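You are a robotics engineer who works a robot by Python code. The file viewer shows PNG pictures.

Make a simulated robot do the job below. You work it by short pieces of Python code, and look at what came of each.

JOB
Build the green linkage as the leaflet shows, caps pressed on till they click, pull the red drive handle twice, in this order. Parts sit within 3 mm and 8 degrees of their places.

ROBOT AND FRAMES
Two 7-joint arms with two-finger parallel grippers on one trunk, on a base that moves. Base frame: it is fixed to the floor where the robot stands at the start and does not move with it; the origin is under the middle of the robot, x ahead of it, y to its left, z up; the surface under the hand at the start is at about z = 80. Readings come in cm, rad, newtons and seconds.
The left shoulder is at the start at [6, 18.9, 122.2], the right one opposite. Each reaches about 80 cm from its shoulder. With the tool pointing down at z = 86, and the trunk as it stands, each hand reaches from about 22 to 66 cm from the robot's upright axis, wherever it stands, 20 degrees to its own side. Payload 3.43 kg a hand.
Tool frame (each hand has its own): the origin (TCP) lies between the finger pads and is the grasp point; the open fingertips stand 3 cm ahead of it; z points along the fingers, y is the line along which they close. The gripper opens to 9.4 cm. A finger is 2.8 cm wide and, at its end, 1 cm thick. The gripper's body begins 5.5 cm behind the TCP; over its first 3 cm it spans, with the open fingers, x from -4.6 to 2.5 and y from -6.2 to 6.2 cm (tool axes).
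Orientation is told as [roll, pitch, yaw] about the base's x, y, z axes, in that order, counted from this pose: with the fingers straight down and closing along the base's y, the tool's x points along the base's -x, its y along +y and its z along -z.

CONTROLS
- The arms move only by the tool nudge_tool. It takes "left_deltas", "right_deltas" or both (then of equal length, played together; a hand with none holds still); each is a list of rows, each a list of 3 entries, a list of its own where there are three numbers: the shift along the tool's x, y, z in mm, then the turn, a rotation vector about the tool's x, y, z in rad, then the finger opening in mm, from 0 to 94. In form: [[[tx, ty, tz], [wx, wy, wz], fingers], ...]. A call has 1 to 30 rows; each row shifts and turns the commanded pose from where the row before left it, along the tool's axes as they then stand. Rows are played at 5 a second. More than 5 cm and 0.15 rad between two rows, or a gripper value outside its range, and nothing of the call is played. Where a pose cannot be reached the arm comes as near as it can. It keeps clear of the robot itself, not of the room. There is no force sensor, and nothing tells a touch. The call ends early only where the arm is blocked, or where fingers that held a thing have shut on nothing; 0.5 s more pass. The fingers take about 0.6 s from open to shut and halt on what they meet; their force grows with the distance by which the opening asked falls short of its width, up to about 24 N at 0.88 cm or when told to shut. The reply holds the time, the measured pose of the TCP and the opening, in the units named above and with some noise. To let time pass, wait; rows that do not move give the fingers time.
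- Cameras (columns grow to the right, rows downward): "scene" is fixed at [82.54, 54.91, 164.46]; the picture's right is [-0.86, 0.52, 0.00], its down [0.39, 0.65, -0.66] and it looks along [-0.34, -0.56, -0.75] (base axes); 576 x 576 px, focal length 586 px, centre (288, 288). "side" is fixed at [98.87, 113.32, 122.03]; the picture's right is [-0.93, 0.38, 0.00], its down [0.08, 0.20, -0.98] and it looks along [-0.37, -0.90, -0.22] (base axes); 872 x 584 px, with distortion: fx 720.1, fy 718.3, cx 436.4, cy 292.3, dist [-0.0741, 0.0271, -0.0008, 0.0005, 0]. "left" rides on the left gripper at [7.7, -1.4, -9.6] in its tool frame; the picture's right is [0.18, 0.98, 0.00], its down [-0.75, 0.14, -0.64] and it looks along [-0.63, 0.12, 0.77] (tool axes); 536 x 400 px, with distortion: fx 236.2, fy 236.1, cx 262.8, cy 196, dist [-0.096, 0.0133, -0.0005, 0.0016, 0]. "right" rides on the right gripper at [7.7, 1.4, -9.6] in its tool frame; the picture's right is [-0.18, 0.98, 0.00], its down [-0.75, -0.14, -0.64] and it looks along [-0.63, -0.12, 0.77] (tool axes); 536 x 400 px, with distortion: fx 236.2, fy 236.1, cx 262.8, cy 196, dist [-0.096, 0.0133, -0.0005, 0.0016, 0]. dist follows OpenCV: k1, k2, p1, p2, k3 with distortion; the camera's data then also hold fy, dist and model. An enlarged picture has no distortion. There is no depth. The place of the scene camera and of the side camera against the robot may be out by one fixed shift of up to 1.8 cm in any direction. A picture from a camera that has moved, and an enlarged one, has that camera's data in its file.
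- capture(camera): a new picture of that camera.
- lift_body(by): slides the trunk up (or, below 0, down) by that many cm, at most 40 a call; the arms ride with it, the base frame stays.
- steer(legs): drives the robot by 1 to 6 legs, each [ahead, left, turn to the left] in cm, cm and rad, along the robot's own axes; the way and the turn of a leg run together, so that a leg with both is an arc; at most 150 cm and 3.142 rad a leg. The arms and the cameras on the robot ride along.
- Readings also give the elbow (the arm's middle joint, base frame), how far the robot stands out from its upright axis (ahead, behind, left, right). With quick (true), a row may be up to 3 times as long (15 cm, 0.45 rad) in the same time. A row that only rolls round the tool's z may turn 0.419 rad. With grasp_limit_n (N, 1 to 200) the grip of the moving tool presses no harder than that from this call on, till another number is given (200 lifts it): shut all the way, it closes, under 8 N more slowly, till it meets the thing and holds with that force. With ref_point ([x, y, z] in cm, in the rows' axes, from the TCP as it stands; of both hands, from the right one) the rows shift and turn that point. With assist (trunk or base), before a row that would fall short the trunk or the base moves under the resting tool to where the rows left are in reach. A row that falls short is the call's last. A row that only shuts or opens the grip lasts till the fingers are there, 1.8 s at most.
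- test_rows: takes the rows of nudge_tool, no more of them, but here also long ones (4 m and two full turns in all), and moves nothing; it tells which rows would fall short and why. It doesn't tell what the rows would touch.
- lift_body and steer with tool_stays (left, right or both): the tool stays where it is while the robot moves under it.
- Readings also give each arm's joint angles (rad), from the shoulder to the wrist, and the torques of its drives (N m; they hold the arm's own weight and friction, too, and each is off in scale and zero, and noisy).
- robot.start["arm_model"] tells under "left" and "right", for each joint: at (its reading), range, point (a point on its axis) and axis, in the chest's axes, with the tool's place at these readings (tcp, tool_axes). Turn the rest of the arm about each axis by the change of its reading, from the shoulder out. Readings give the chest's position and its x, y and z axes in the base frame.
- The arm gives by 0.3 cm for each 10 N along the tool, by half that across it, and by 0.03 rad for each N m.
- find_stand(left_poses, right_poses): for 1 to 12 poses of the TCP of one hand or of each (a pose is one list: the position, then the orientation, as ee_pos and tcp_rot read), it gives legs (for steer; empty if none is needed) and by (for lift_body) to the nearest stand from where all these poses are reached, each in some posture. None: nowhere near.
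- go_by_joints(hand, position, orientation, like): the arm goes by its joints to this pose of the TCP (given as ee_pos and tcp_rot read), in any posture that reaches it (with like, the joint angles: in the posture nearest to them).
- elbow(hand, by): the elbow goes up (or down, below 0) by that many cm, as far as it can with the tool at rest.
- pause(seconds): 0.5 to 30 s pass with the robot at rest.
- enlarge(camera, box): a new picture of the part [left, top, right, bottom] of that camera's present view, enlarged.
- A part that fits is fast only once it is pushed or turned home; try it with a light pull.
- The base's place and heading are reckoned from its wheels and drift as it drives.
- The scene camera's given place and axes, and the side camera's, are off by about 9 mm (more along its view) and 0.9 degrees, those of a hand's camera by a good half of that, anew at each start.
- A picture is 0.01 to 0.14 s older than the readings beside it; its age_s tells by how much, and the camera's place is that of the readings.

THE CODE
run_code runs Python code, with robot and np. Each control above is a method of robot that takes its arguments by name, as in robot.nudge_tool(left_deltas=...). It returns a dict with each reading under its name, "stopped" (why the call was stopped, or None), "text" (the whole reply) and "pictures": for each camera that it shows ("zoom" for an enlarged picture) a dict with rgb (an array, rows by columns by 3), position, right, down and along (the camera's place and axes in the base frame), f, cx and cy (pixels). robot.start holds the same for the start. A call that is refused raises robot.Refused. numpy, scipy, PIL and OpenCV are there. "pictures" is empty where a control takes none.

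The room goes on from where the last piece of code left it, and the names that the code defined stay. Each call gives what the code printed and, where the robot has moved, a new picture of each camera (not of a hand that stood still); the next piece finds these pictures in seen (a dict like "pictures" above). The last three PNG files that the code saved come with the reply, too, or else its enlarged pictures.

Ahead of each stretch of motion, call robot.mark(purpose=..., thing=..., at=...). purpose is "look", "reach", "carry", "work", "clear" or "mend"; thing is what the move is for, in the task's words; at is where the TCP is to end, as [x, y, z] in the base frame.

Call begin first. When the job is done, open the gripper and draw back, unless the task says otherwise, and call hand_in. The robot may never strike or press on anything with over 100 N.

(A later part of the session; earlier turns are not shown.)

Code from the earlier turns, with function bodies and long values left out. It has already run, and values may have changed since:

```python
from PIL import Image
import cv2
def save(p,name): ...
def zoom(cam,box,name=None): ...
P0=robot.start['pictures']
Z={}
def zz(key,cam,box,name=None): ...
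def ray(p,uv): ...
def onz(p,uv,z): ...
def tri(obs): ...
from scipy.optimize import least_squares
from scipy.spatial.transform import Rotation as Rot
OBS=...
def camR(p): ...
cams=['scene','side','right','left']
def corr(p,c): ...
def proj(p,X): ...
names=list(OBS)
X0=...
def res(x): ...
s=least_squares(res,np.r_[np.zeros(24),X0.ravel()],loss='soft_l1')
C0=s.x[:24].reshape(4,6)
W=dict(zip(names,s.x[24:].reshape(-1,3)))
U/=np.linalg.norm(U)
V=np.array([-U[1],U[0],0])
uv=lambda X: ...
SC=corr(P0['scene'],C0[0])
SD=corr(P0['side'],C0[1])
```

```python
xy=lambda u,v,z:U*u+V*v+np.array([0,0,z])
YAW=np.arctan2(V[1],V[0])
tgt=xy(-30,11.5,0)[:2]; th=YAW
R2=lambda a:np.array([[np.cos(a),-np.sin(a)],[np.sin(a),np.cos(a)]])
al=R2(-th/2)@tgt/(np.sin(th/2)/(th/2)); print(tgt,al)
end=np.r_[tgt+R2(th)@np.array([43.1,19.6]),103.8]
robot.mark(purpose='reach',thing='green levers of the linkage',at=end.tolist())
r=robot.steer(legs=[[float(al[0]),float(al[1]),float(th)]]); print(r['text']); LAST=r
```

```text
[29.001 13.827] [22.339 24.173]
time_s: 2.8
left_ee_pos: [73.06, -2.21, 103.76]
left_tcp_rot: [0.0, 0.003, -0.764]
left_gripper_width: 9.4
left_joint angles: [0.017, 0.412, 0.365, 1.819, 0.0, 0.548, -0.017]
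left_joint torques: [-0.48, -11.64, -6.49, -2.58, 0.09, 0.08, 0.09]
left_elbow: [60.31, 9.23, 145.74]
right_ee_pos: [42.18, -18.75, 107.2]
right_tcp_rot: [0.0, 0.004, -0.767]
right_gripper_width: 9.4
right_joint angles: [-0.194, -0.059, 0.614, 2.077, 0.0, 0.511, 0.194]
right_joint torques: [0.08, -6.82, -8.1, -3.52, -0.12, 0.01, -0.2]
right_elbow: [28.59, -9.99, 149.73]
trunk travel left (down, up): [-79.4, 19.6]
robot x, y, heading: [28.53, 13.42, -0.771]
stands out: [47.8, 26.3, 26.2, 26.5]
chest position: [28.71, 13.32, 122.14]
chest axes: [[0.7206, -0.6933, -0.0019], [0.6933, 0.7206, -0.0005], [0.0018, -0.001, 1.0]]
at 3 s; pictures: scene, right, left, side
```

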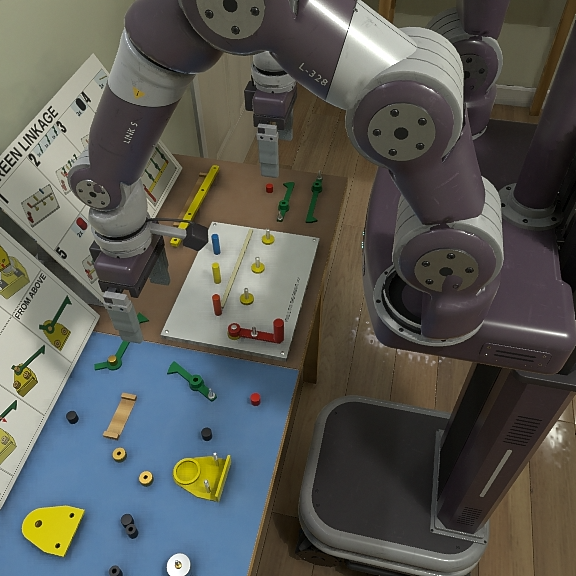

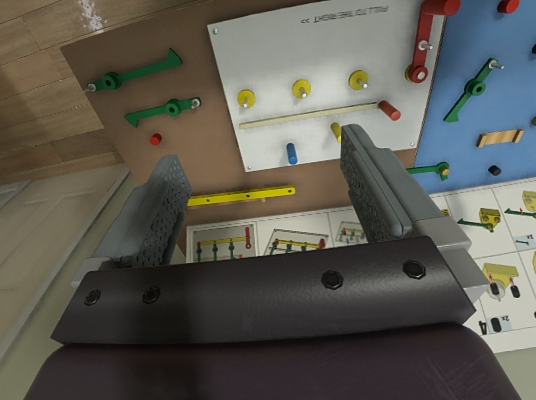

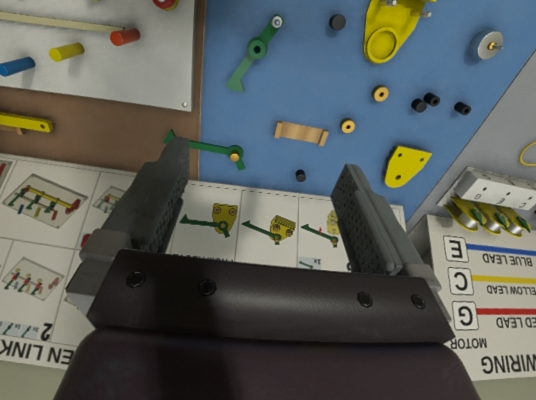

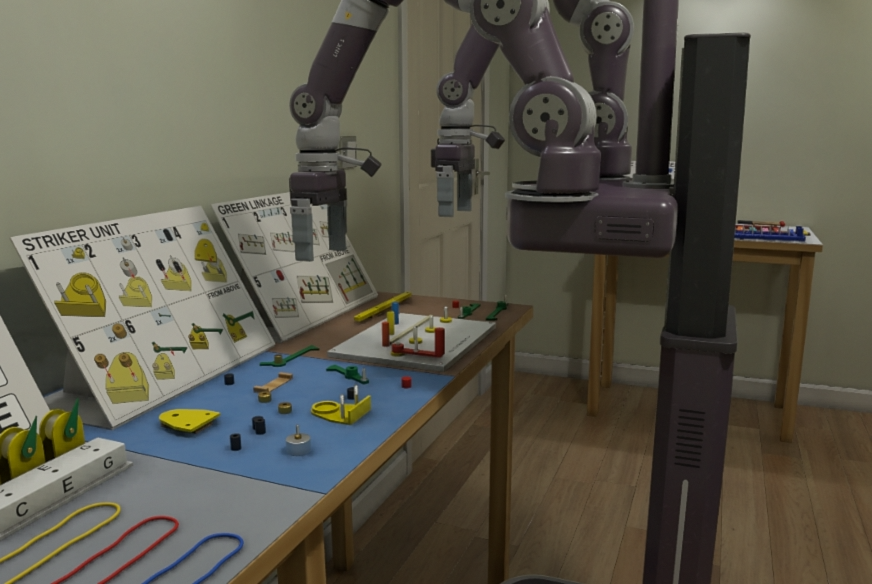

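```python
from scipy import ndimage as ndi
from PIL import ImageDraw
LM={k:v.copy() for k,v in W.items()}
for i in '123': LM['d'+i]=np.r_[W['p'+i][:2],81.75]
RAD=dict(scA=.38,scB=.38,scC=.38,scD=.38,p1=.2,p2=.2,p3=.2,d1=1.2,d2=1.2,d3=1.2,blue=.65,yel=.65,ora=.65,hpiv=.47,knob=.87,rc1=.8,rc2=.8,bc1=.8,bc2=.8,bc3=.8,
 Mhub=.42,Lhub=.42,Shub=.42,sp1=.3,sp2=.3,nut1=.3,nut2=.3,bh0=.33,bh1=.33,bh2=.33,bh3=.33,brass=.65,hpin=.13,Spin=.13,Mpin=.13,Lpin=.13)
SIZE={'scene':(576,576),'side':(872,584),'left':(536,400),'right':(536,400)}
HE={'right':C0[2].copy(),'left':C0[3].copy()}
VIEWS={}   # id -> dict(cam, raw picture, est pose (pos,R))
def setpose(p,pos,R):
    q=dict(p); q['position']=pos; q['right'],q['down'],q['along']=R.T; return q
def newview(vid,cam):
    p=robot.capture(camera=cam)['pictures'][cam]
    q=corr(p,HE[cam] if cam in HE else C0[cams.index(cam)])
    VIEWS[vid]=dict(cam=cam,raw=p,pos=q['position'],R=camR(q),read={k:v for k,v in LAST.items() if k!='pictures'})
    return VIEWS[vid]
def vp(vid):
    v=VIEWS[vid]; return setpose(v['raw'],v['pos'],v['R'])
def zoomat(vid,X,half):
    v=VIEWS[vid]; p=vp(vid); c=proj(p,X); w,h=SIZE[v['cam']]
    if not(3<c[0]<w-3 and 3<c[1]<h-3) or (X-p['position'])@p['along']<1: return None
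    cs=proj(p,X+half*np.array([[np.cos(a),np.sin(a),0] for a in np.arange(12)*np.pi/6]))
    k=max(np.abs(cs-c)[:,0].max()*2/w,np.abs(cs-c)[:,1].max()*2/h,1/6); k=min(k,.95)
    bw,bh=w*k,h*k; l=np.clip(c[0]-bw/2,0,w-bw); t=np.clip(c[1]-bh/2,0,h-bh)
    z=robot.enlarge(camera=v['cam'],box=[float(l),float(t),float(l+bw),float(t+bh)])['pictures']['zoom']
    return setpose(z,v['pos'],v['R'])
def samp(img,z,X):
    q=proj(z,X)-0.5
    return np.stack([ndi.map_coordinates(img[...,c],[q[...,1],q[...,0]],order=1,mode='nearest') for c in range(3)],-1)
def patch(z,X,half,n=190,gain=True):
    g=((np.arange(n)+.5)/n*2-1)*half
    P=X+g[None,:,None]*U-g[:,None,None]*V
    a=samp(z['rgb'].astype(float),z,P)
    if gain: a=255*np.clip(a/np.percentile(a,99.5),0,1)**.75
    return a.astype(np.uint8)
def fitcirc(z,X,r,search=.4,band=None,arc=None,fixr=False):
    img=ndi.gaussian_filter(np.log(z['rgb'].astype(float)+12),(1.2,1.2,0))
    A=np.arange(72)*2*np.pi/72
    if arc is not None: A=np.radians(np.concatenate([np.arange(a,b+.1,4) for a,b in arc]))
    D=np.cos(A)[:,None]*U+np.sin(A)[:,None]*V
    c=X.copy()
    if search>0:
        st=max(.025,search/16); g=np.arange(-search,search+1e-6,st); G=(g[:,None,None]*U+g[None,:,None]*V).reshape(-1,3)
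        e=max(.04,st*1.1)
        d=np.linalg.norm(samp(img,z,X+G[:,None]+D*(r+e))-samp(img,z,X+G[:,None]+D*(r-e)),axis=-1)
        c=X+G[np.argmax(np.log(d+.04).mean(1))]
    band=band or min(.09,r*.45); rr=r
    for it in range(3):
        t=np.linspace(-band,band,41)
        pr=samp(img,z,c+D[:,None,:]*(rr+t)[None,:,None])
        gm=np.linalg.norm(ndi.gaussian_filter1d(pr,2,axis=1,order=1,mode='nearest'),axis=-1)
        k=gm.argmax(1); wt=np.minimum(gm.max(1)/np.median(gm.max(1)),1)
        E=c+D*(rr+t[k])[:,None]
        f=lambda q:wt*(np.linalg.norm(E[:,:2]-q[:2],axis=1)-(r if fixr else q[2]))
        s=least_squares(f,[c[0],c[1],rr],loss='cauchy',f_scale=.012)
        c=np.r_[s.x[:2],X[2]]; rr=r if fixr else s.x[2]; band=max(band*.75,.04)
    return c,rr,float(np.median(np.abs(s.fun))),E
MEAS={}  # (vid,name)->(x,y normalised)
def normxy(vid,X):
    v=VIEWS[vid]; Y=(X-v['pos'])@v['R']; return Y[:2]/Y[2]
def sheet(tiles,name,cols=5):
    n=tiles[0].size[0]; rows=(len(tiles)+cols-1)//cols; S=Image.new('RGB',(min(cols,len(tiles))*n,rows*n))
    for i,t in enumerate(tiles): S.paste(t,((i%cols)*n,(i//cols)*n))
    S.save(name)
ZS={}
def measure(vid,ns,search=.4,fn='m.png',store=True,n=190,**kw):
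    tiles=[];out={}
    for nm in ns:
        X=LM[nm]; r=RAD[nm]; z=ZS.get((vid,nm)) or zoomat(vid,X,r*1.4+search+.2)
        if z is None: continue
        ZS[(vid,nm)]=z; z=setpose(z,VIEWS[vid]['pos'],VIEWS[vid]['R'])
        c,rr,e,E=fitcirc(z,X,r,search,**kw); half=r*1.4+.2
        im=Image.fromarray(patch(z,c,half,n)); d=ImageDraw.Draw(im)
        for a in np.arange(24)*np.pi/12: d.point((n/2+rr/half*n/2*np.cos(a),n/2+rr/half*n/2*np.sin(a)),fill=(255,0,255))
        d.point((n/2,n/2),fill=(255,0,255)); d.text((2,2),nm,fill=(0,255,255)); tiles.append(im)
        print(vid,nm,'d_uv',uv(c-X)[:2],'r %.3f e %.3f'%(rr,e)); out[nm]=(c,rr)
        if store: MEAS[(vid,nm)]=normxy(vid,c)
    if tiles: sheet(tiles,fn)
    return out
newview('sc','scene');newview('sd','side');newview('R0','right');newview('L0','left')
base=['d1','d2','d3','p1','p2','p3','blue','yel','ora','hpiv','knob','rc1','rc2','bc1','bc2','bc3','Mhub','Lhub','Shub','sp1','sp2','nut1','nut2','bh0','bh1','bh2','bh3','brass','scA','scC']
o=measure('sc',base,.25,'a.png')
```

```text
sc d1 d_uv [0.09  0.039] r 1.245 e 0.013
sc d2 d_uv [0.038 0.047] r 1.240 e 0.009
sc d3 d_uv [0.102 0.028] r 1.242 e 0.010
sc p1 d_uv [0.069 0.034] r 0.227 e 0.005
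sc p2 d_uv [0.054 0.052] r 0.221 e 0.005
sc p3 d_uv [-0.322 -0.193] r 0.111 e 0.017
sc blue d_uv [-0.016  0.025] r 0.700 e 0.006
sc yel d_uv [0.011 0.071] r 0.625 e 0.011
sc ora d_uv [-0.041  0.027] r 0.693 e 0.006
sc hpiv d_uv [0.018 0.008] r 0.496 e 0.004
sc knob d_uv [-0.014  0.011] r 0.891 e 0.004
sc rc1 d_uv [0.026 0.022] r 0.798 e 0.011
sc rc2 d_uv [-0.001  0.032] r 0.788 e 0.004
sc bc1 d_uv [0.026 0.021] r 0.788 e 0.005
sc bc2 d_uv [0.008 0.051] r 0.790 e 0.006
sc bc3 d_uv [-0.031 -0.029] r 0.788 e 0.007
sc Mhub d_uv [-0.002  0.036] r 0.431 e 0.006
sc Lhub d_uv [-0.011  0.016] r 0.425 e 0.005
sc Shub d_uv [0.01  0.029] r 0.432 e 0.003
sc sp1 d_uv [0.024 0.035] r 0.331 e 0.003
sc sp2 d_uv [0.021 0.03 ] r 0.331 e 0.002
sc nut1 d_uv [-0.002  0.026] r 0.330 e 0.002
sc nut2 d_uv [0.02  0.031] r 0.331 e 0.003
sc bh0 d_uv [-0.029 -0.016] r 0.347 e 0.005
sc bh1 d_uv [-0.036  0.041] r 0.341 e 0.004
sc bh2 d_uv [-0.077 -0.008] r 0.345 e 0.005
sc bh3 d_uv [-0.083 -0.038] r 0.343 e 0.004
sc brass d_uv [-0.024  0.019] r 0.685 e 0.005
sc scA d_uv [0.036 0.031] r 0.348 e 0.005
sc scC d_uv [0.018 0.004] r 0.348 e 0.005
at 3 s; pictures: a.png
```

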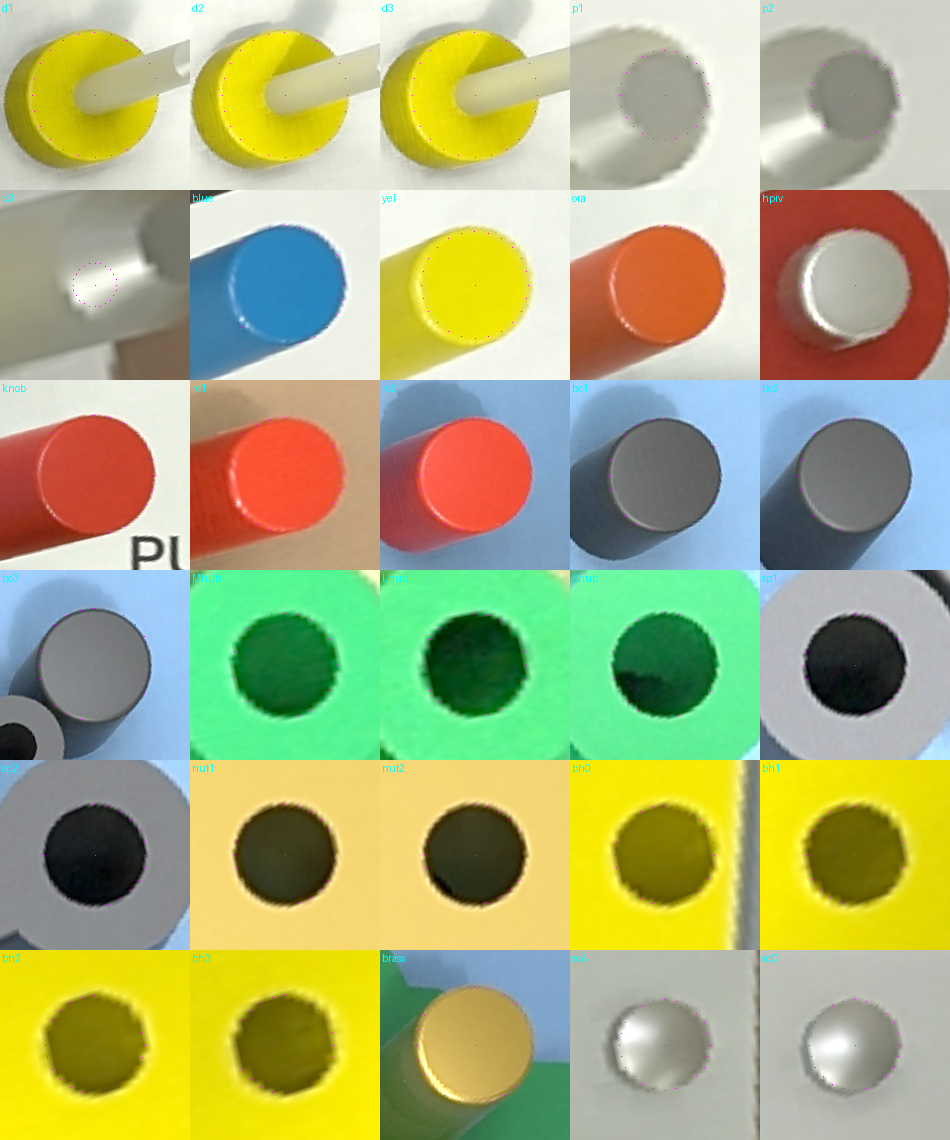

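```python
RAD.update(d1=1.245,d2=1.245,d3=1.245,p1=.225,p2=.225,p3=.225,blue=.695,yel=.695,ora=.695,hpiv=.495,knob=.89,rc1=.79,rc2=.79,bc1=.79,bc2=.79,bc3=.79,Mhub=.43,Lhub=.43,Shub=.43,sp1=.33,sp2=.33,nut1=.33,nut2=.33,bh0=.345,bh1=.345,bh2=.345,bh3=.345,brass=.685,scA=.35,scB=.35,scC=.35,scD=.35)
for i in '123': LM['d'+i][2]=81.8
o=measure('sc',['p3','yel','scB','scD'],.08,'m.png')
o=measure('sd',[n for n in base if n not in('bc1','bc3','scA','scC')],.25,'a.png')
o=measure('R0',['d1','d2','d3','blue','ora','hpiv','rc1','Mhub','Lhub','Shub','bh0','bh1','bh2','bc2','scA'],1.2,'b.png')
o=measure('L0',['blue','yel','ora','Shub','bc1','bc2','bc3','sp1','sp2','nut1','nut2','brass','bh0','scC'],1.2,'c.png')
```

```text
sc p3 d_uv [0.119 0.037] r 0.216 e 0.009
sc yel d_uv [-0.052  0.048] r 0.676 e 0.007
sc scB d_uv [0.015 0.018] r 0.342 e 0.007
sc scD d_uv [ 0.007 -0.001] r 0.347 e 0.005
sd d1 d_uv [-0.004  0.001] r 1.283 e 0.014
sd d2 d_uv [-0.071  0.011] r 1.301 e 0.008
sd d3 d_uv [ 0.031 -0.019] r 1.299 e 0.014
sd p1 d_uv [-0.235 -0.083] r 0.167 e 0.010
sd p2 d_uv [-0.153 -0.01 ] r 0.163 e 0.013
sd p3 d_uv [-0.047 -0.106] r 0.241 e 0.011
sd blue d_uv [0.042 0.044] r 0.781 e 0.015
sd yel d_uv [-0.003  0.051] r 0.753 e 0.017
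sd ora d_uv [-0.048 -0.016] r 0.709 e 0.019
sd hpiv d_uv [0.022 0.037] r 0.545 e 0.014
sd knob d_uv [-0.043 -0.033] r 0.900 e 0.013
sd rc1 d_uv [-0.001  0.001] r 0.823 e 0.015
sd rc2 d_uv [-0.136 -0.052] r 0.813 e 0.018
sd bc2 d_uv [0.009 0.056] r 0.804 e 0.017
sd Mhub d_uv [-0.015  0.015] r 0.427 e 0.016
sd Lhub d_uv [-0.079 -0.003] r 0.408 e 0.015
sd Shub d_uv [-0.015  0.005] r 0.418 e 0.008
sd sp1 d_uv [-0.044  0.007] r 0.322 e 0.006
sd sp2 d_uv [-0.071 -0.009] r 0.323 e 0.005
sd nut1 d_uv [0.073 0.088] r 0.328 e 0.008
sd nut2 d_uv [0.008 0.029] r 0.328 e 0.005
sd bh0 d_uv [-0.012 -0.011] r 0.348 e 0.011
sd bh1 d_uv [0.005 0.052] r 0.340 e 0.013
sd bh2 d_uv [-0.034  0.001] r 0.339 e 0.019
sd bh3 d_uv [-0.057 -0.04 ] r 0.335 e 0.016
sd brass d_uv [0.112 0.111] r 0.705 e 0.017
R0 d1 d_uv [ 1.297 -0.252] r 1.314 e 0.004
R0 d2 d_uv [ 1.233 -0.367] r 1.316 e 0.004
R0 d3 d_uv [ 1.27  -0.493] r 1.310 e 0.003
R0 blue d_uv [ 1.411 -0.319] r 0.689 e 0.005
R0 ora d_uv [ 1.289 -0.131] r 0.671 e 0.009
R0 hpiv d_uv [ 1.247 -0.133] r 0.496 e 0.005
R0 rc1 d_uv [ 0.523 -1.242] r 0.765 e 0.003
R0 Mhub d_uv [ 1.27  -0.606] r 0.434 e 0.003
R0 Lhub d_uv [ 1.203 -0.752] r 0.436 e 0.003
R0 Shub d_uv [1.297 0.042] r 0.431 e 0.004
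R0 bh0 d_uv [0.873 0.008] r 0.376 e 0.007
R0 bh1 d_uv [-0.583  0.766] r 0.384 e 0.010
R0 bh2 d_uv [ 1.407 -0.604] r 0.349 e 0.003
R0 bc2 d_uv [1.415 0.226] r 0.790 e 0.006
R0 scA d_uv [ 1.174 -0.52 ] r 0.353 e 0.009
L0 blue d_uv [ 1.206 -0.14 ] r 0.698 e 0.007
L0 yel d_uv [ 1.12  -0.015] r 0.687 e 0.007
L0 ora d_uv [1.091 0.054] r 0.696 e 0.005
L0 Shub d_uv [1.205 0.222] r 0.429 e 0.003
L0 bc1 d_uv [1.22  0.348] r 0.772 e 0.006
L0 bc2 d_uv [1.272 0.077] r 0.695 e 0.022
L0 bc3 d_uv [-0.029 -0.742] r 0.702 e 0.004
L0 sp1 d_uv [1.284 0.408] r 0.416 e 0.008
L0 sp2 d_uv [1.162 0.66 ] r 0.210 e 0.009
L0 nut1 d_uv [0.801 0.196] r 0.327 e 0.006
L0 nut2 d_uv [0.92  0.763] r 0.331 e 0.006
L0 brass d_uv [1.315 0.092] r 0.676 e 0.007
L0 bh0 d_uv [ 1.26  -0.225] r 0.347 e 0.003
L0 scC d_uv [1.248 0.04 ] r 0.345 e 0.005
at 3 s; pictures: a.png, b.png, c.png
```

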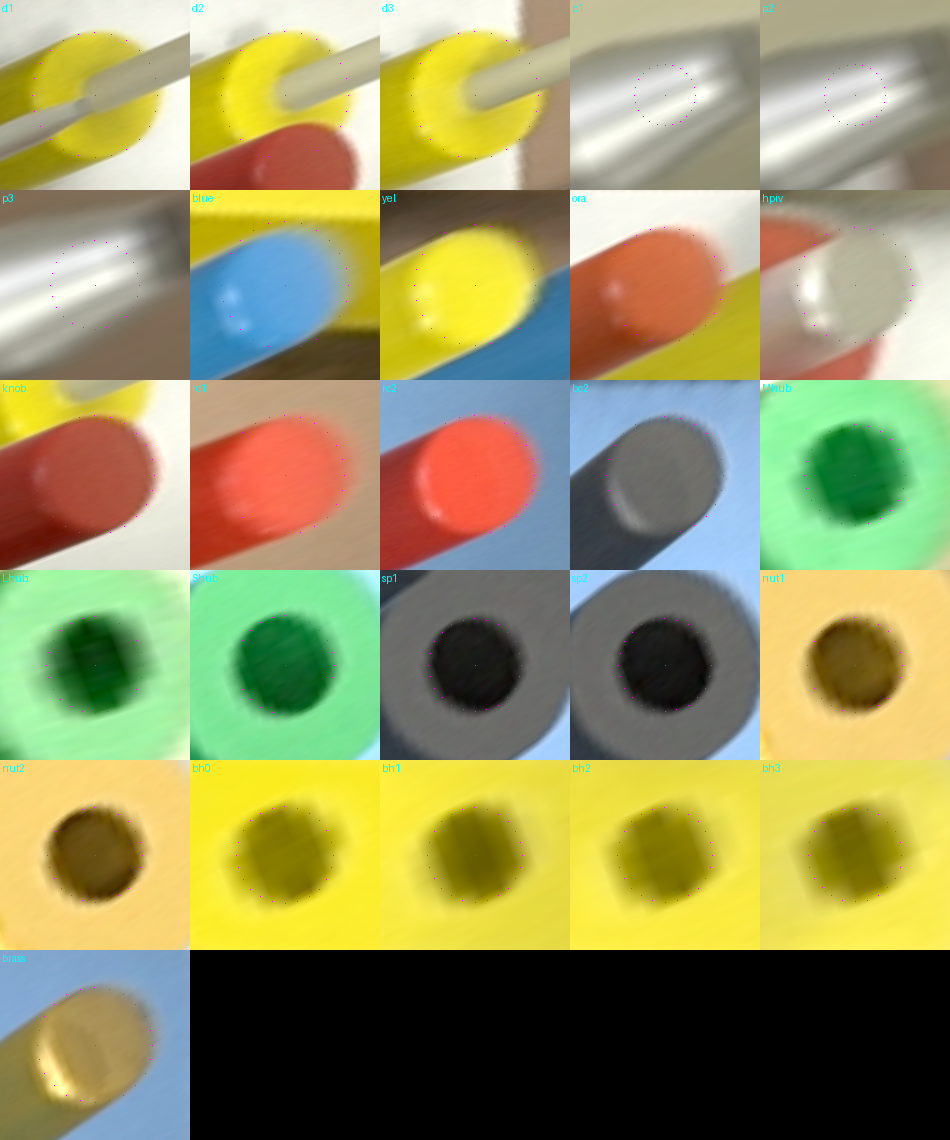

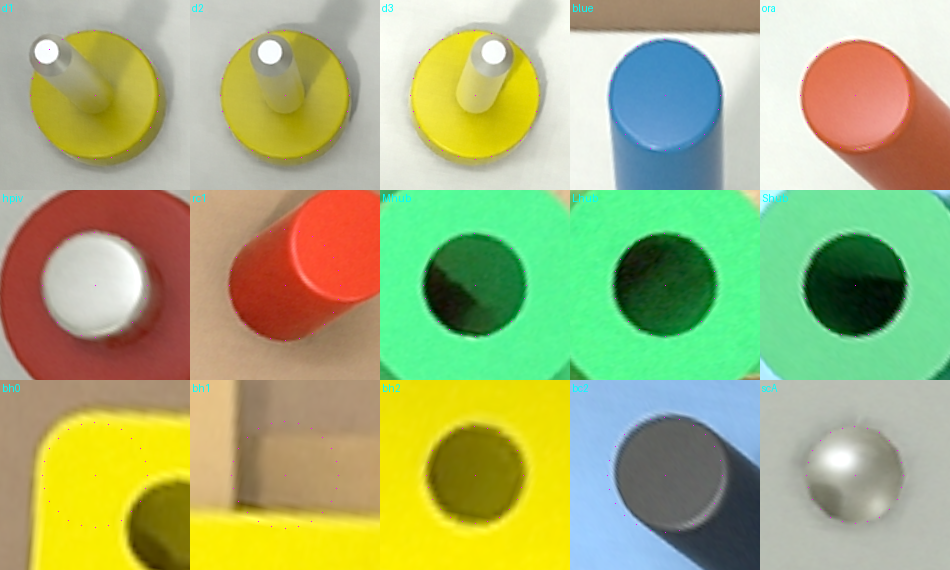

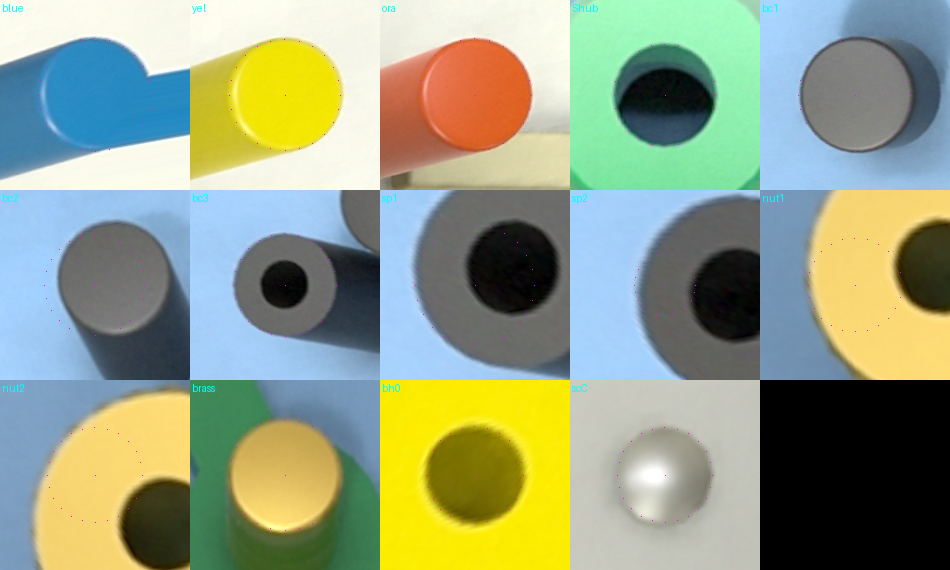

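```python
def drop(vid,*ns):
    for n in ns: MEAS.pop((vid,n),None)
drop('sd','p1','p2','p3'); drop('R0','rc1','bh0','bh1'); drop('L0','bc2','bc3','sp1','sp2','nut1','nut2')
RAD.update(d1=1.295,d2=1.295,d3=1.295)
FS={c:0. for c in cams}; TILT=np.zeros(2)
LEVEL=[['scA','scB','scC','scD'],['p1','p2','p3'],['d1','d2','d3'],['blue','yel','ora'],['Mhub','Lhub','Shub'],['bc1','bc2','bc3','rc1','rc2'],['bh0','bh1','bh2','bh3'],['sp1','sp2'],['nut1','nut2']]
COAX=[('p1','d1'),('p2','d2'),('p3','d3')]
def sig(n): return .02 if n[:2] in('sc',) or n in('d1','d2','d3') else .012
def BA(verbose=True):
    global TILT
    vs=[v for v in VIEWS if any(k[0]==v for k in MEAS)]; ls=sorted({k[1] for k in MEAS}); ks=list(MEAS)
    vi=np.array([vs.index(k[0]) for k in ks]); li=np.array([ls.index(k[1]) for k in ks]); ci=np.array([cams.index(VIEWS[k[0]]['cam']) for k in ks])
    m=np.array([MEAS[k] for k in ks]); sg=np.array([sig(k[1])*(1.5 if k[0] in('sc','sd') else 1) for k in ks])
    Rr=np.array([camR(VIEWS[v]['raw']) for v in vs]); Pr=np.array([VIEWS[v]['raw']['position'] for v in vs])
    L0=np.array([LM[l] for l in ls]); dist=np.linalg.norm(L0[li]-Pr[vi],axis=1)
    v0=np.array([np.r_[(VIEWS[v]['pos']-Pr[i])@Rr[i],Rot.from_matrix(Rr[i].T@VIEWS[v]['R']).as_rotvec()] for i,v in enumerate(vs)])
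    hi=np.array([{'right':0,'left':1}.get(VIEWS[v]['cam'],-1) for v in vs]); lo=np.array([VIEWS[v].get('loose',1) for v in vs])
    def un(x): return x[:12].reshape(2,6),x[12:14],x[14:14+6*len(vs)].reshape(-1,6),x[14+6*len(vs):].reshape(-1,3)
    def poses(c): return Pr+np.einsum('nij,nj->ni',Rr,c[:,:3]),Rr@Rot.from_rotvec(c[:,3:]).as_matrix()
    md=np.c_[m,np.ones(len(m))]; md/=np.linalg.norm(md,axis=1)[:,None]
    def f(x):
        he,tl,c,L=un(x); P,R=poses(c)
        Y=np.einsum('ni,nij->nj',L[li]-P[vi],R[vi]); Y/=np.linalg.norm(Y,axis=1)[:,None]
        r=[((Y-md)*(dist/sg)[:,None]).ravel(),(he/([.35]*3+[.006]*3)).ravel(),tl/.002,((L-L0)/3).ravel()]
        h=hi>=0
        r.append(((c[h]-he[hi[h]])/([.07]*3+[.003]*3)/lo[h][:,None]).ravel()); r.append((c[~h]/([3]*3+[.03]*3)).ravel())
        for g in LEVEL:
            ii=[ls.index(n) for n in g if n in ls]
            if len(ii)>1: zs=L[ii,2]-L[ii,:2]@tl; r.append((zs-zs.mean())/.015)
        for a,b in COAX:
            if a in ls and b in ls: r.append((L[ls.index(a),:2]-L[ls.index(b),:2])/.008)
        return np.concatenate(r)
    s=least_squares(f,np.r_[HE['right'],HE['left'],TILT,v0.ravel(),L0.ravel()],x_scale='jac',max_nfev=30)
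    s=least_squares(f,s.x,loss='soft_l1',f_scale=2,x_scale='jac',max_nfev=40)
    he,TILT,c,L=un(s.x); P,R=poses(c); HE['right'],HE['left']=he.copy()
    for i,v in enumerate(vs): VIEWS[v]['pos'],VIEWS[v]['R']=P[i],R[i]
    for i,l in enumerate(ls): LM[l]=L[i].copy()
    e=np.linalg.norm(s.fun[:3*len(ks)].reshape(-1,3),axis=1)*sg
    sd=np.sqrt(np.diag(np.linalg.inv(s.jac.T@s.jac)))[:12].reshape(2,6)
    print('BA rms cm %.3f'%np.sqrt((e**2).mean()),'bad',[(ks[i],round(e[i],2)) for i in np.where(e>.07)[0]])
    print('HE',he,'sd',sd[:,:3].ravel(),'tilt',TILT)
    if verbose:
        for i,v in list(enumerate(vs))[-6:]:
            if hi[i]>=0: d=c[i]-he[hi[i]]; print(' ',v,'pose res uvz',uv(Rr[i]@d[:3]),uv(Rr[i]@d[3:]))
BA()
import io,contextlib
def quiet(f,*a,**k):
    with contextlib.redirect_stdout(io.StringIO()): return f(*a,**k)
for k in list(ZS):
    if k[0] in('R0','L0'): del ZS[k]
quiet(measure,'sc',['d1','d2','d3'],0,fixr=True)
o=measure('R0',['d1','d2','d3','p1','p2','p3','blue','ora','hpiv','rc1','Mhub','Lhub','Shub','bh0','bh1','bh2','bc2','scA','scB'],.25,'b.png')
o=measure('L0',['blue','yel','ora','Shub','bc1','bc2','bc3','sp1','sp2','nut1','nut2','brass','bh0','scC'],.25,'c.png')
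BA()
for n in sorted({k[1] for k in MEAS}): print(n,uv(LM[n]))
```

```text
BA rms cm 0.010 bad []
HE [[ 0.297  0.159  0.296 -0.003  0.002 -0.002]
 [ 0.267 -0.156 -0.444 -0.001  0.004  0.006]] sd [0.298 0.247 0.278 0.279 0.252 0.27 ] tilt [-0. -0.]
  R0 pose res uvz [-0.009  0.014 -0.004] [ 0.001 -0.     0.001]
  L0 pose res uvz [-0.007 -0.016  0.008] [-0.     0.002 -0.   ]
R0 d1 d_uv [ 0.009 -0.017] r 1.319 e 0.005
R0 d2 d_uv [ 0.002 -0.011] r 1.319 e 0.004
R0 d3 d_uv [-0.004 -0.013] r 1.311 e 0.005
R0 p1 d_uv [-0.014 -0.001] r 0.223 e 0.002
R0 p2 d_uv [-0.002  0.005] r 0.225 e 0.002
R0 p3 d_uv [0.001 0.015] r 0.224 e 0.002
R0 blue d_uv [ 0.02  -0.025] r 0.703 e 0.006
R0 ora d_uv [-0.     0.007] r 0.674 e 0.008
R0 hpiv d_uv [-0.009 -0.001] r 0.497 e 0.005
R0 rc1 d_uv [ 0.016 -0.007] r 0.800 e 0.006
R0 Mhub d_uv [-0.     0.003] r 0.435 e 0.003
R0 Lhub d_uv [0.005 0.003] r 0.436 e 0.003
R0 Shub d_uv [0.001 0.011] r 0.432 e 0.002
R0 bh0 d_uv [-0.014  0.005] r 0.347 e 0.004
R0 bh1 d_uv [0.009 0.014] r 0.349 e 0.005
R0 bh2 d_uv [0.005 0.024] r 0.350 e 0.005
R0 bc2 d_uv [0.091 0.023] r 0.800 e 0.014
R0 scA d_uv [ 0.005 -0.003] r 0.351 e 0.006
R0 scB d_uv [ 0.016 -0.005] r 0.354 e 0.007
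L0 yel d_uv [0.002 0.006] r 0.690 e 0.007
L0 ora d_uv [-0.002  0.003] r 0.702 e 0.005
L0 Shub d_uv [ 0.006 -0.004] r 0.433 e 0.003
L0 bc1 d_uv [-0.004  0.001] r 0.785 e 0.005
L0 bc2 d_uv [ 0.066 -0.007] r 0.793 e 0.009
L0 bc3 d_uv [ 0.044 -0.017] r 0.792 e 0.008
L0 sp1 d_uv [ 0.05  -0.005] r 0.329 e 0.003
L0 sp2 d_uv [ 0.057 -0.007] r 0.327 e 0.003
L0 nut1 d_uv [ 0.035 -0.011] r 0.327 e 0.003
L0 nut2 d_uv [ 0.042 -0.006] r 0.328 e 0.003
L0 brass d_uv [-0.009  0.001] r 0.684 e 0.006
L0 bh0 d_uv [-0.     0.008] r 0.347 e 0.004
L0 scC d_uv [ 0.005 -0.003] r 0.346 e 0.006
BA rms cm 0.008 bad []
HE [[ 0.089  0.161  0.312 -0.003  0.001 -0.001]
 [ 0.122 -0.181 -0.433 -0.002  0.004  0.007]] sd [0.276 0.246 0.277 0.263 0.252 0.268] tilt [-0.001 -0.   ]
  R0 pose res uvz [-0.001  0.013 -0.005] [ 0.001 -0.     0.   ]
  L0 pose res uvz [-0.002 -0.015  0.007] [ 0.     0.002 -0.001]
Lhub [ 7.05  39.834 81.303]
Mhub [-0.746 45.827 81.303]
Shub [-47.664  50.7    81.273]
bc1 [-56.443  46.123  81.134]
bc2 [-58.075  68.327  81.121]
bc3 [-71.785  53.219  81.118]
bh0 [-16.588  65.11   81.406]
bh1 [-8.411 64.767 81.408]
bh2 [-0.25  64.422 81.415]
bh3 [ 7.913 64.065 81.416]
blue [-17.82   55.872  85.455]
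brass [-46.593  66.138  81.338]
d1 [-28.695  46.778  81.441]
d2 [-20.535  46.677  81.446]
d3 [-12.376  46.568  81.453]
hpiv [-36.876  46.902  82.981]
knob [-36.964  38.715  86.545]
nut1 [-62.539  58.305  80.849]
nut2 [-65.27   52.881  80.844]
ora [-32.825  51.165  85.452]
p1 [-28.696  46.778  84.147]
p2 [-20.535  46.677  84.154]
p3 [-12.376  46.57   84.164]
rc1 [ 4.515 50.258 81.166]
rc2 [-48.785  40.088  81.129]
scA [-10.343  37.246  81.012]
scB [-10.065  58.696  81.009]
scC [-38.854  59.067  80.991]
scD [-39.137  37.618  80.995]
sp1 [-73.061  51.964  81.503]
sp2 [-78.681  52.034  81.5  ]
yel [-25.345  53.516  85.457]
at 3 s; pictures: m.png, b.png, c.png
```

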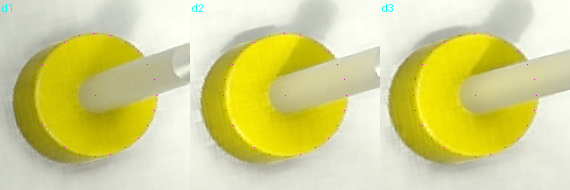

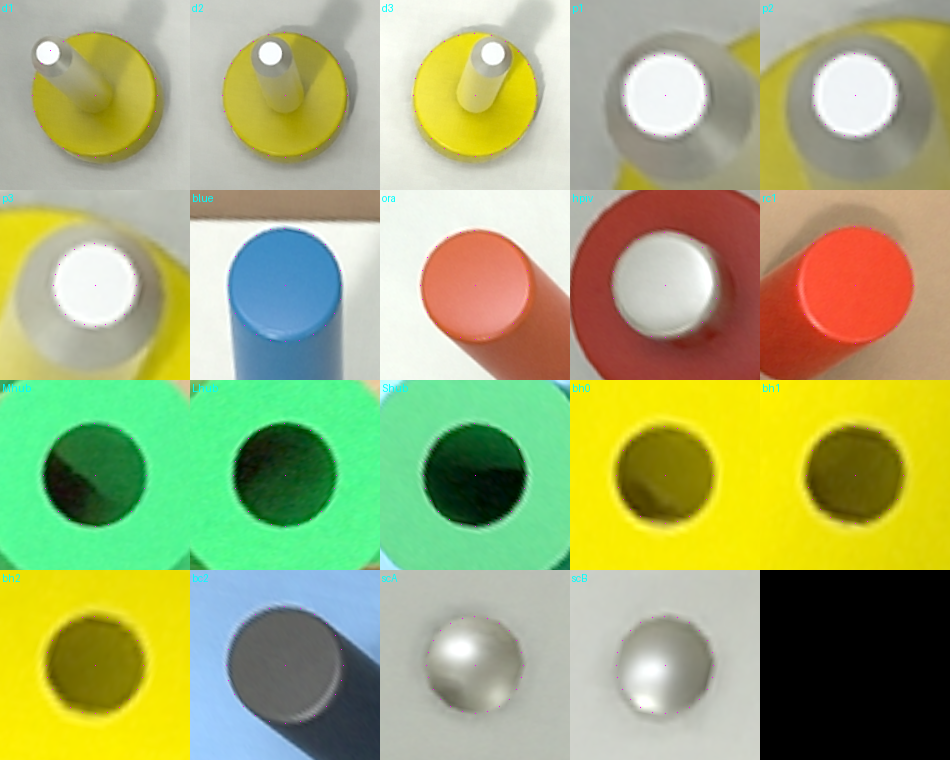

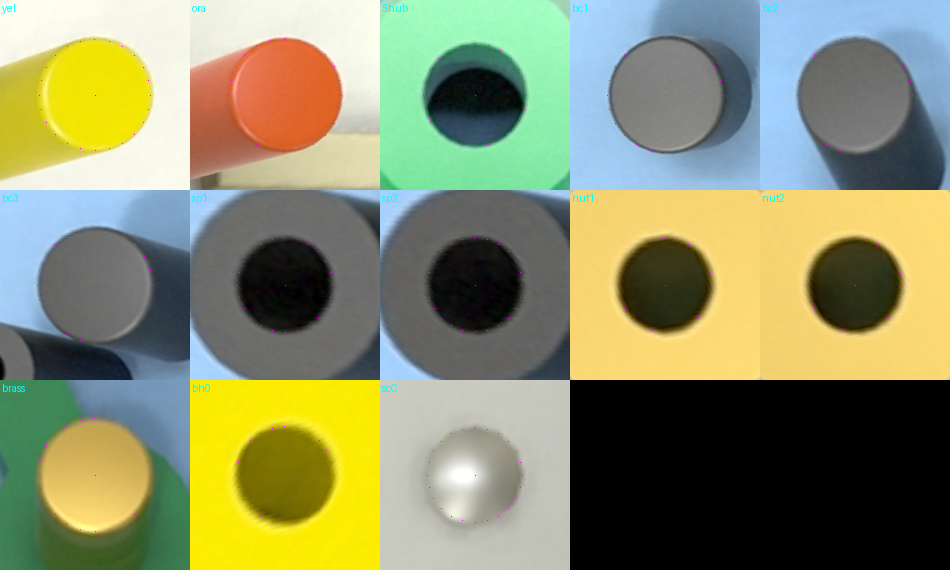

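```python
U=LM['p3']-LM['hpiv']; U[2]=0; U/=np.linalg.norm(U); V=np.array([-U[1],U[0],0]); YAW=np.arctan2(V[1],V[0]); print(YAW)
R0=np.diag([-1.,1,-1])
def toolR(rpy): return Rot.from_euler('xyz',rpy).as_matrix()@R0
# nominal mounts
def mount(s):
    p=np.array([7.7,1.4*s,-9.6]); al=np.array([-.631,-.117*s,.767]); al/=np.linalg.norm(al); rt=np.array([-.183*s,.983,0]); rt-=al*(rt@al); rt/=np.linalg.norm(rt)
    return p,np.array([rt,np.cross(al,rt),al]).T
MNT={'right':mount(1),'left':mount(-1)}; print(MNT)
def tool_raw(vid):
    v=VIEWS[vid]; p,Rm=MNT[v['cam']]; Rt=camR(v['raw'])@Rm.T; return v['raw']['position']-Rt@p,Rt
def cam_in_tool(h):
    p,Rm=MNT[h]; return p+Rm@HE[h][:3],Rm@Rot.from_rotvec(HE[h][3:]).as_matrix()
def tool_vis(vid):
    v=VIEWS[vid]; p,Rm=cam_in_tool(v['cam']); Rt=v['R']@Rm.T; return v['pos']-Rt@p,Rt
rpy=lambda R:Rot.from_matrix(R@R0).as_euler('xyz')
for vid in('R0','L0'): print(tool_raw(vid)[0],rpy(tool_raw(vid)[1]),tool_vis(vid)[0],rpy(tool_vis(vid)[1]),cam_in_tool(VIEWS[vid]['cam'])[0])
def zoomk(vid,X,k):
    v=VIEWS[vid]; c=proj(vp(vid),X); w,h=SIZE[v['cam']]; bw,bh=w/k,h/k; l=np.clip(c[0]-bw/2,0,w-bw); t=np.clip(c[1]-bh/2,0,h-bh)
    return setpose(robot.enlarge(camera=v['cam'],box=[float(l),float(t),float(l+bw),float(t+bh)])['pictures']['zoom'],v['pos'],v['R'])
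def bright(a): return (255*(np.clip(a/np.percentile(a,99.5),0,1))**.7).astype(np.uint8)
def fing(z,T,w):
    im=Image.fromarray(bright(z['rgb'])); d=ImageDraw.Draw(im)
    for s in(1,-1):
        for P in ([(1.4,s*w/2,0),(1.4,s*w/2,3),(-1.4,s*w/2,3),(-1.4,s*w/2,0)],[(1.4,s*w/2,3),(1.4,s*(w/2+1),3),(-1.4,s*(w/2+1),3),(-1.4,s*w/2,3)]):
            d.line([tuple(q) for q in proj(z,T[0]+np.array(P)@T[1].T)],fill=(255,0,255))
    return im
for vid,fn in(('R0','a.png'),('L0','b.png')):
    T=tool_vis(vid)
    t=[fing(zoomk(vid,T[0]+T[1]@[0,s*4.9,2.6],4),T,9.4) for s in(-1,1)]
    t+=[fing(zoomk('sd',T[0]+T[1]@[0,0,1.5],6),T,9.4).crop((168,24,704,560)),fing(zoomk('sc',T[0]+T[1]@[0,0,1.5],6),T,9.4).crop((20,20,556,556))]
    sheet(t,fn,2)
```

```text
-0.7733874112557996
{'right': (array([ 7.7,  1.4, -9.6]), array([[-0.183, -0.754, -0.631],
       [ 0.983, -0.14 , -0.117],
       [-0.   , -0.642,  0.767]])), 'left': (array([ 7.7, -1.4, -9.6]), array([[ 0.183, -0.754, -0.631],
       [ 0.983,  0.14 ,  0.117],
       [ 0.   , -0.642,  0.767]]))}
[ 42.105 -18.76  107.306] [-0.001  0.002 -0.767] [ 42.121 -18.772 107.307] [-0.002  0.001 -0.767] [ 7.365  1.428 -9.465]
[ 73.241  -2.397 103.642] [-0.002  0.002 -0.764] [ 73.241  -2.378 103.653] [-0.     0.002 -0.765] [ 8.131 -1.356 -9.816]
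at 3 s; pictures: a.png, b.png
```

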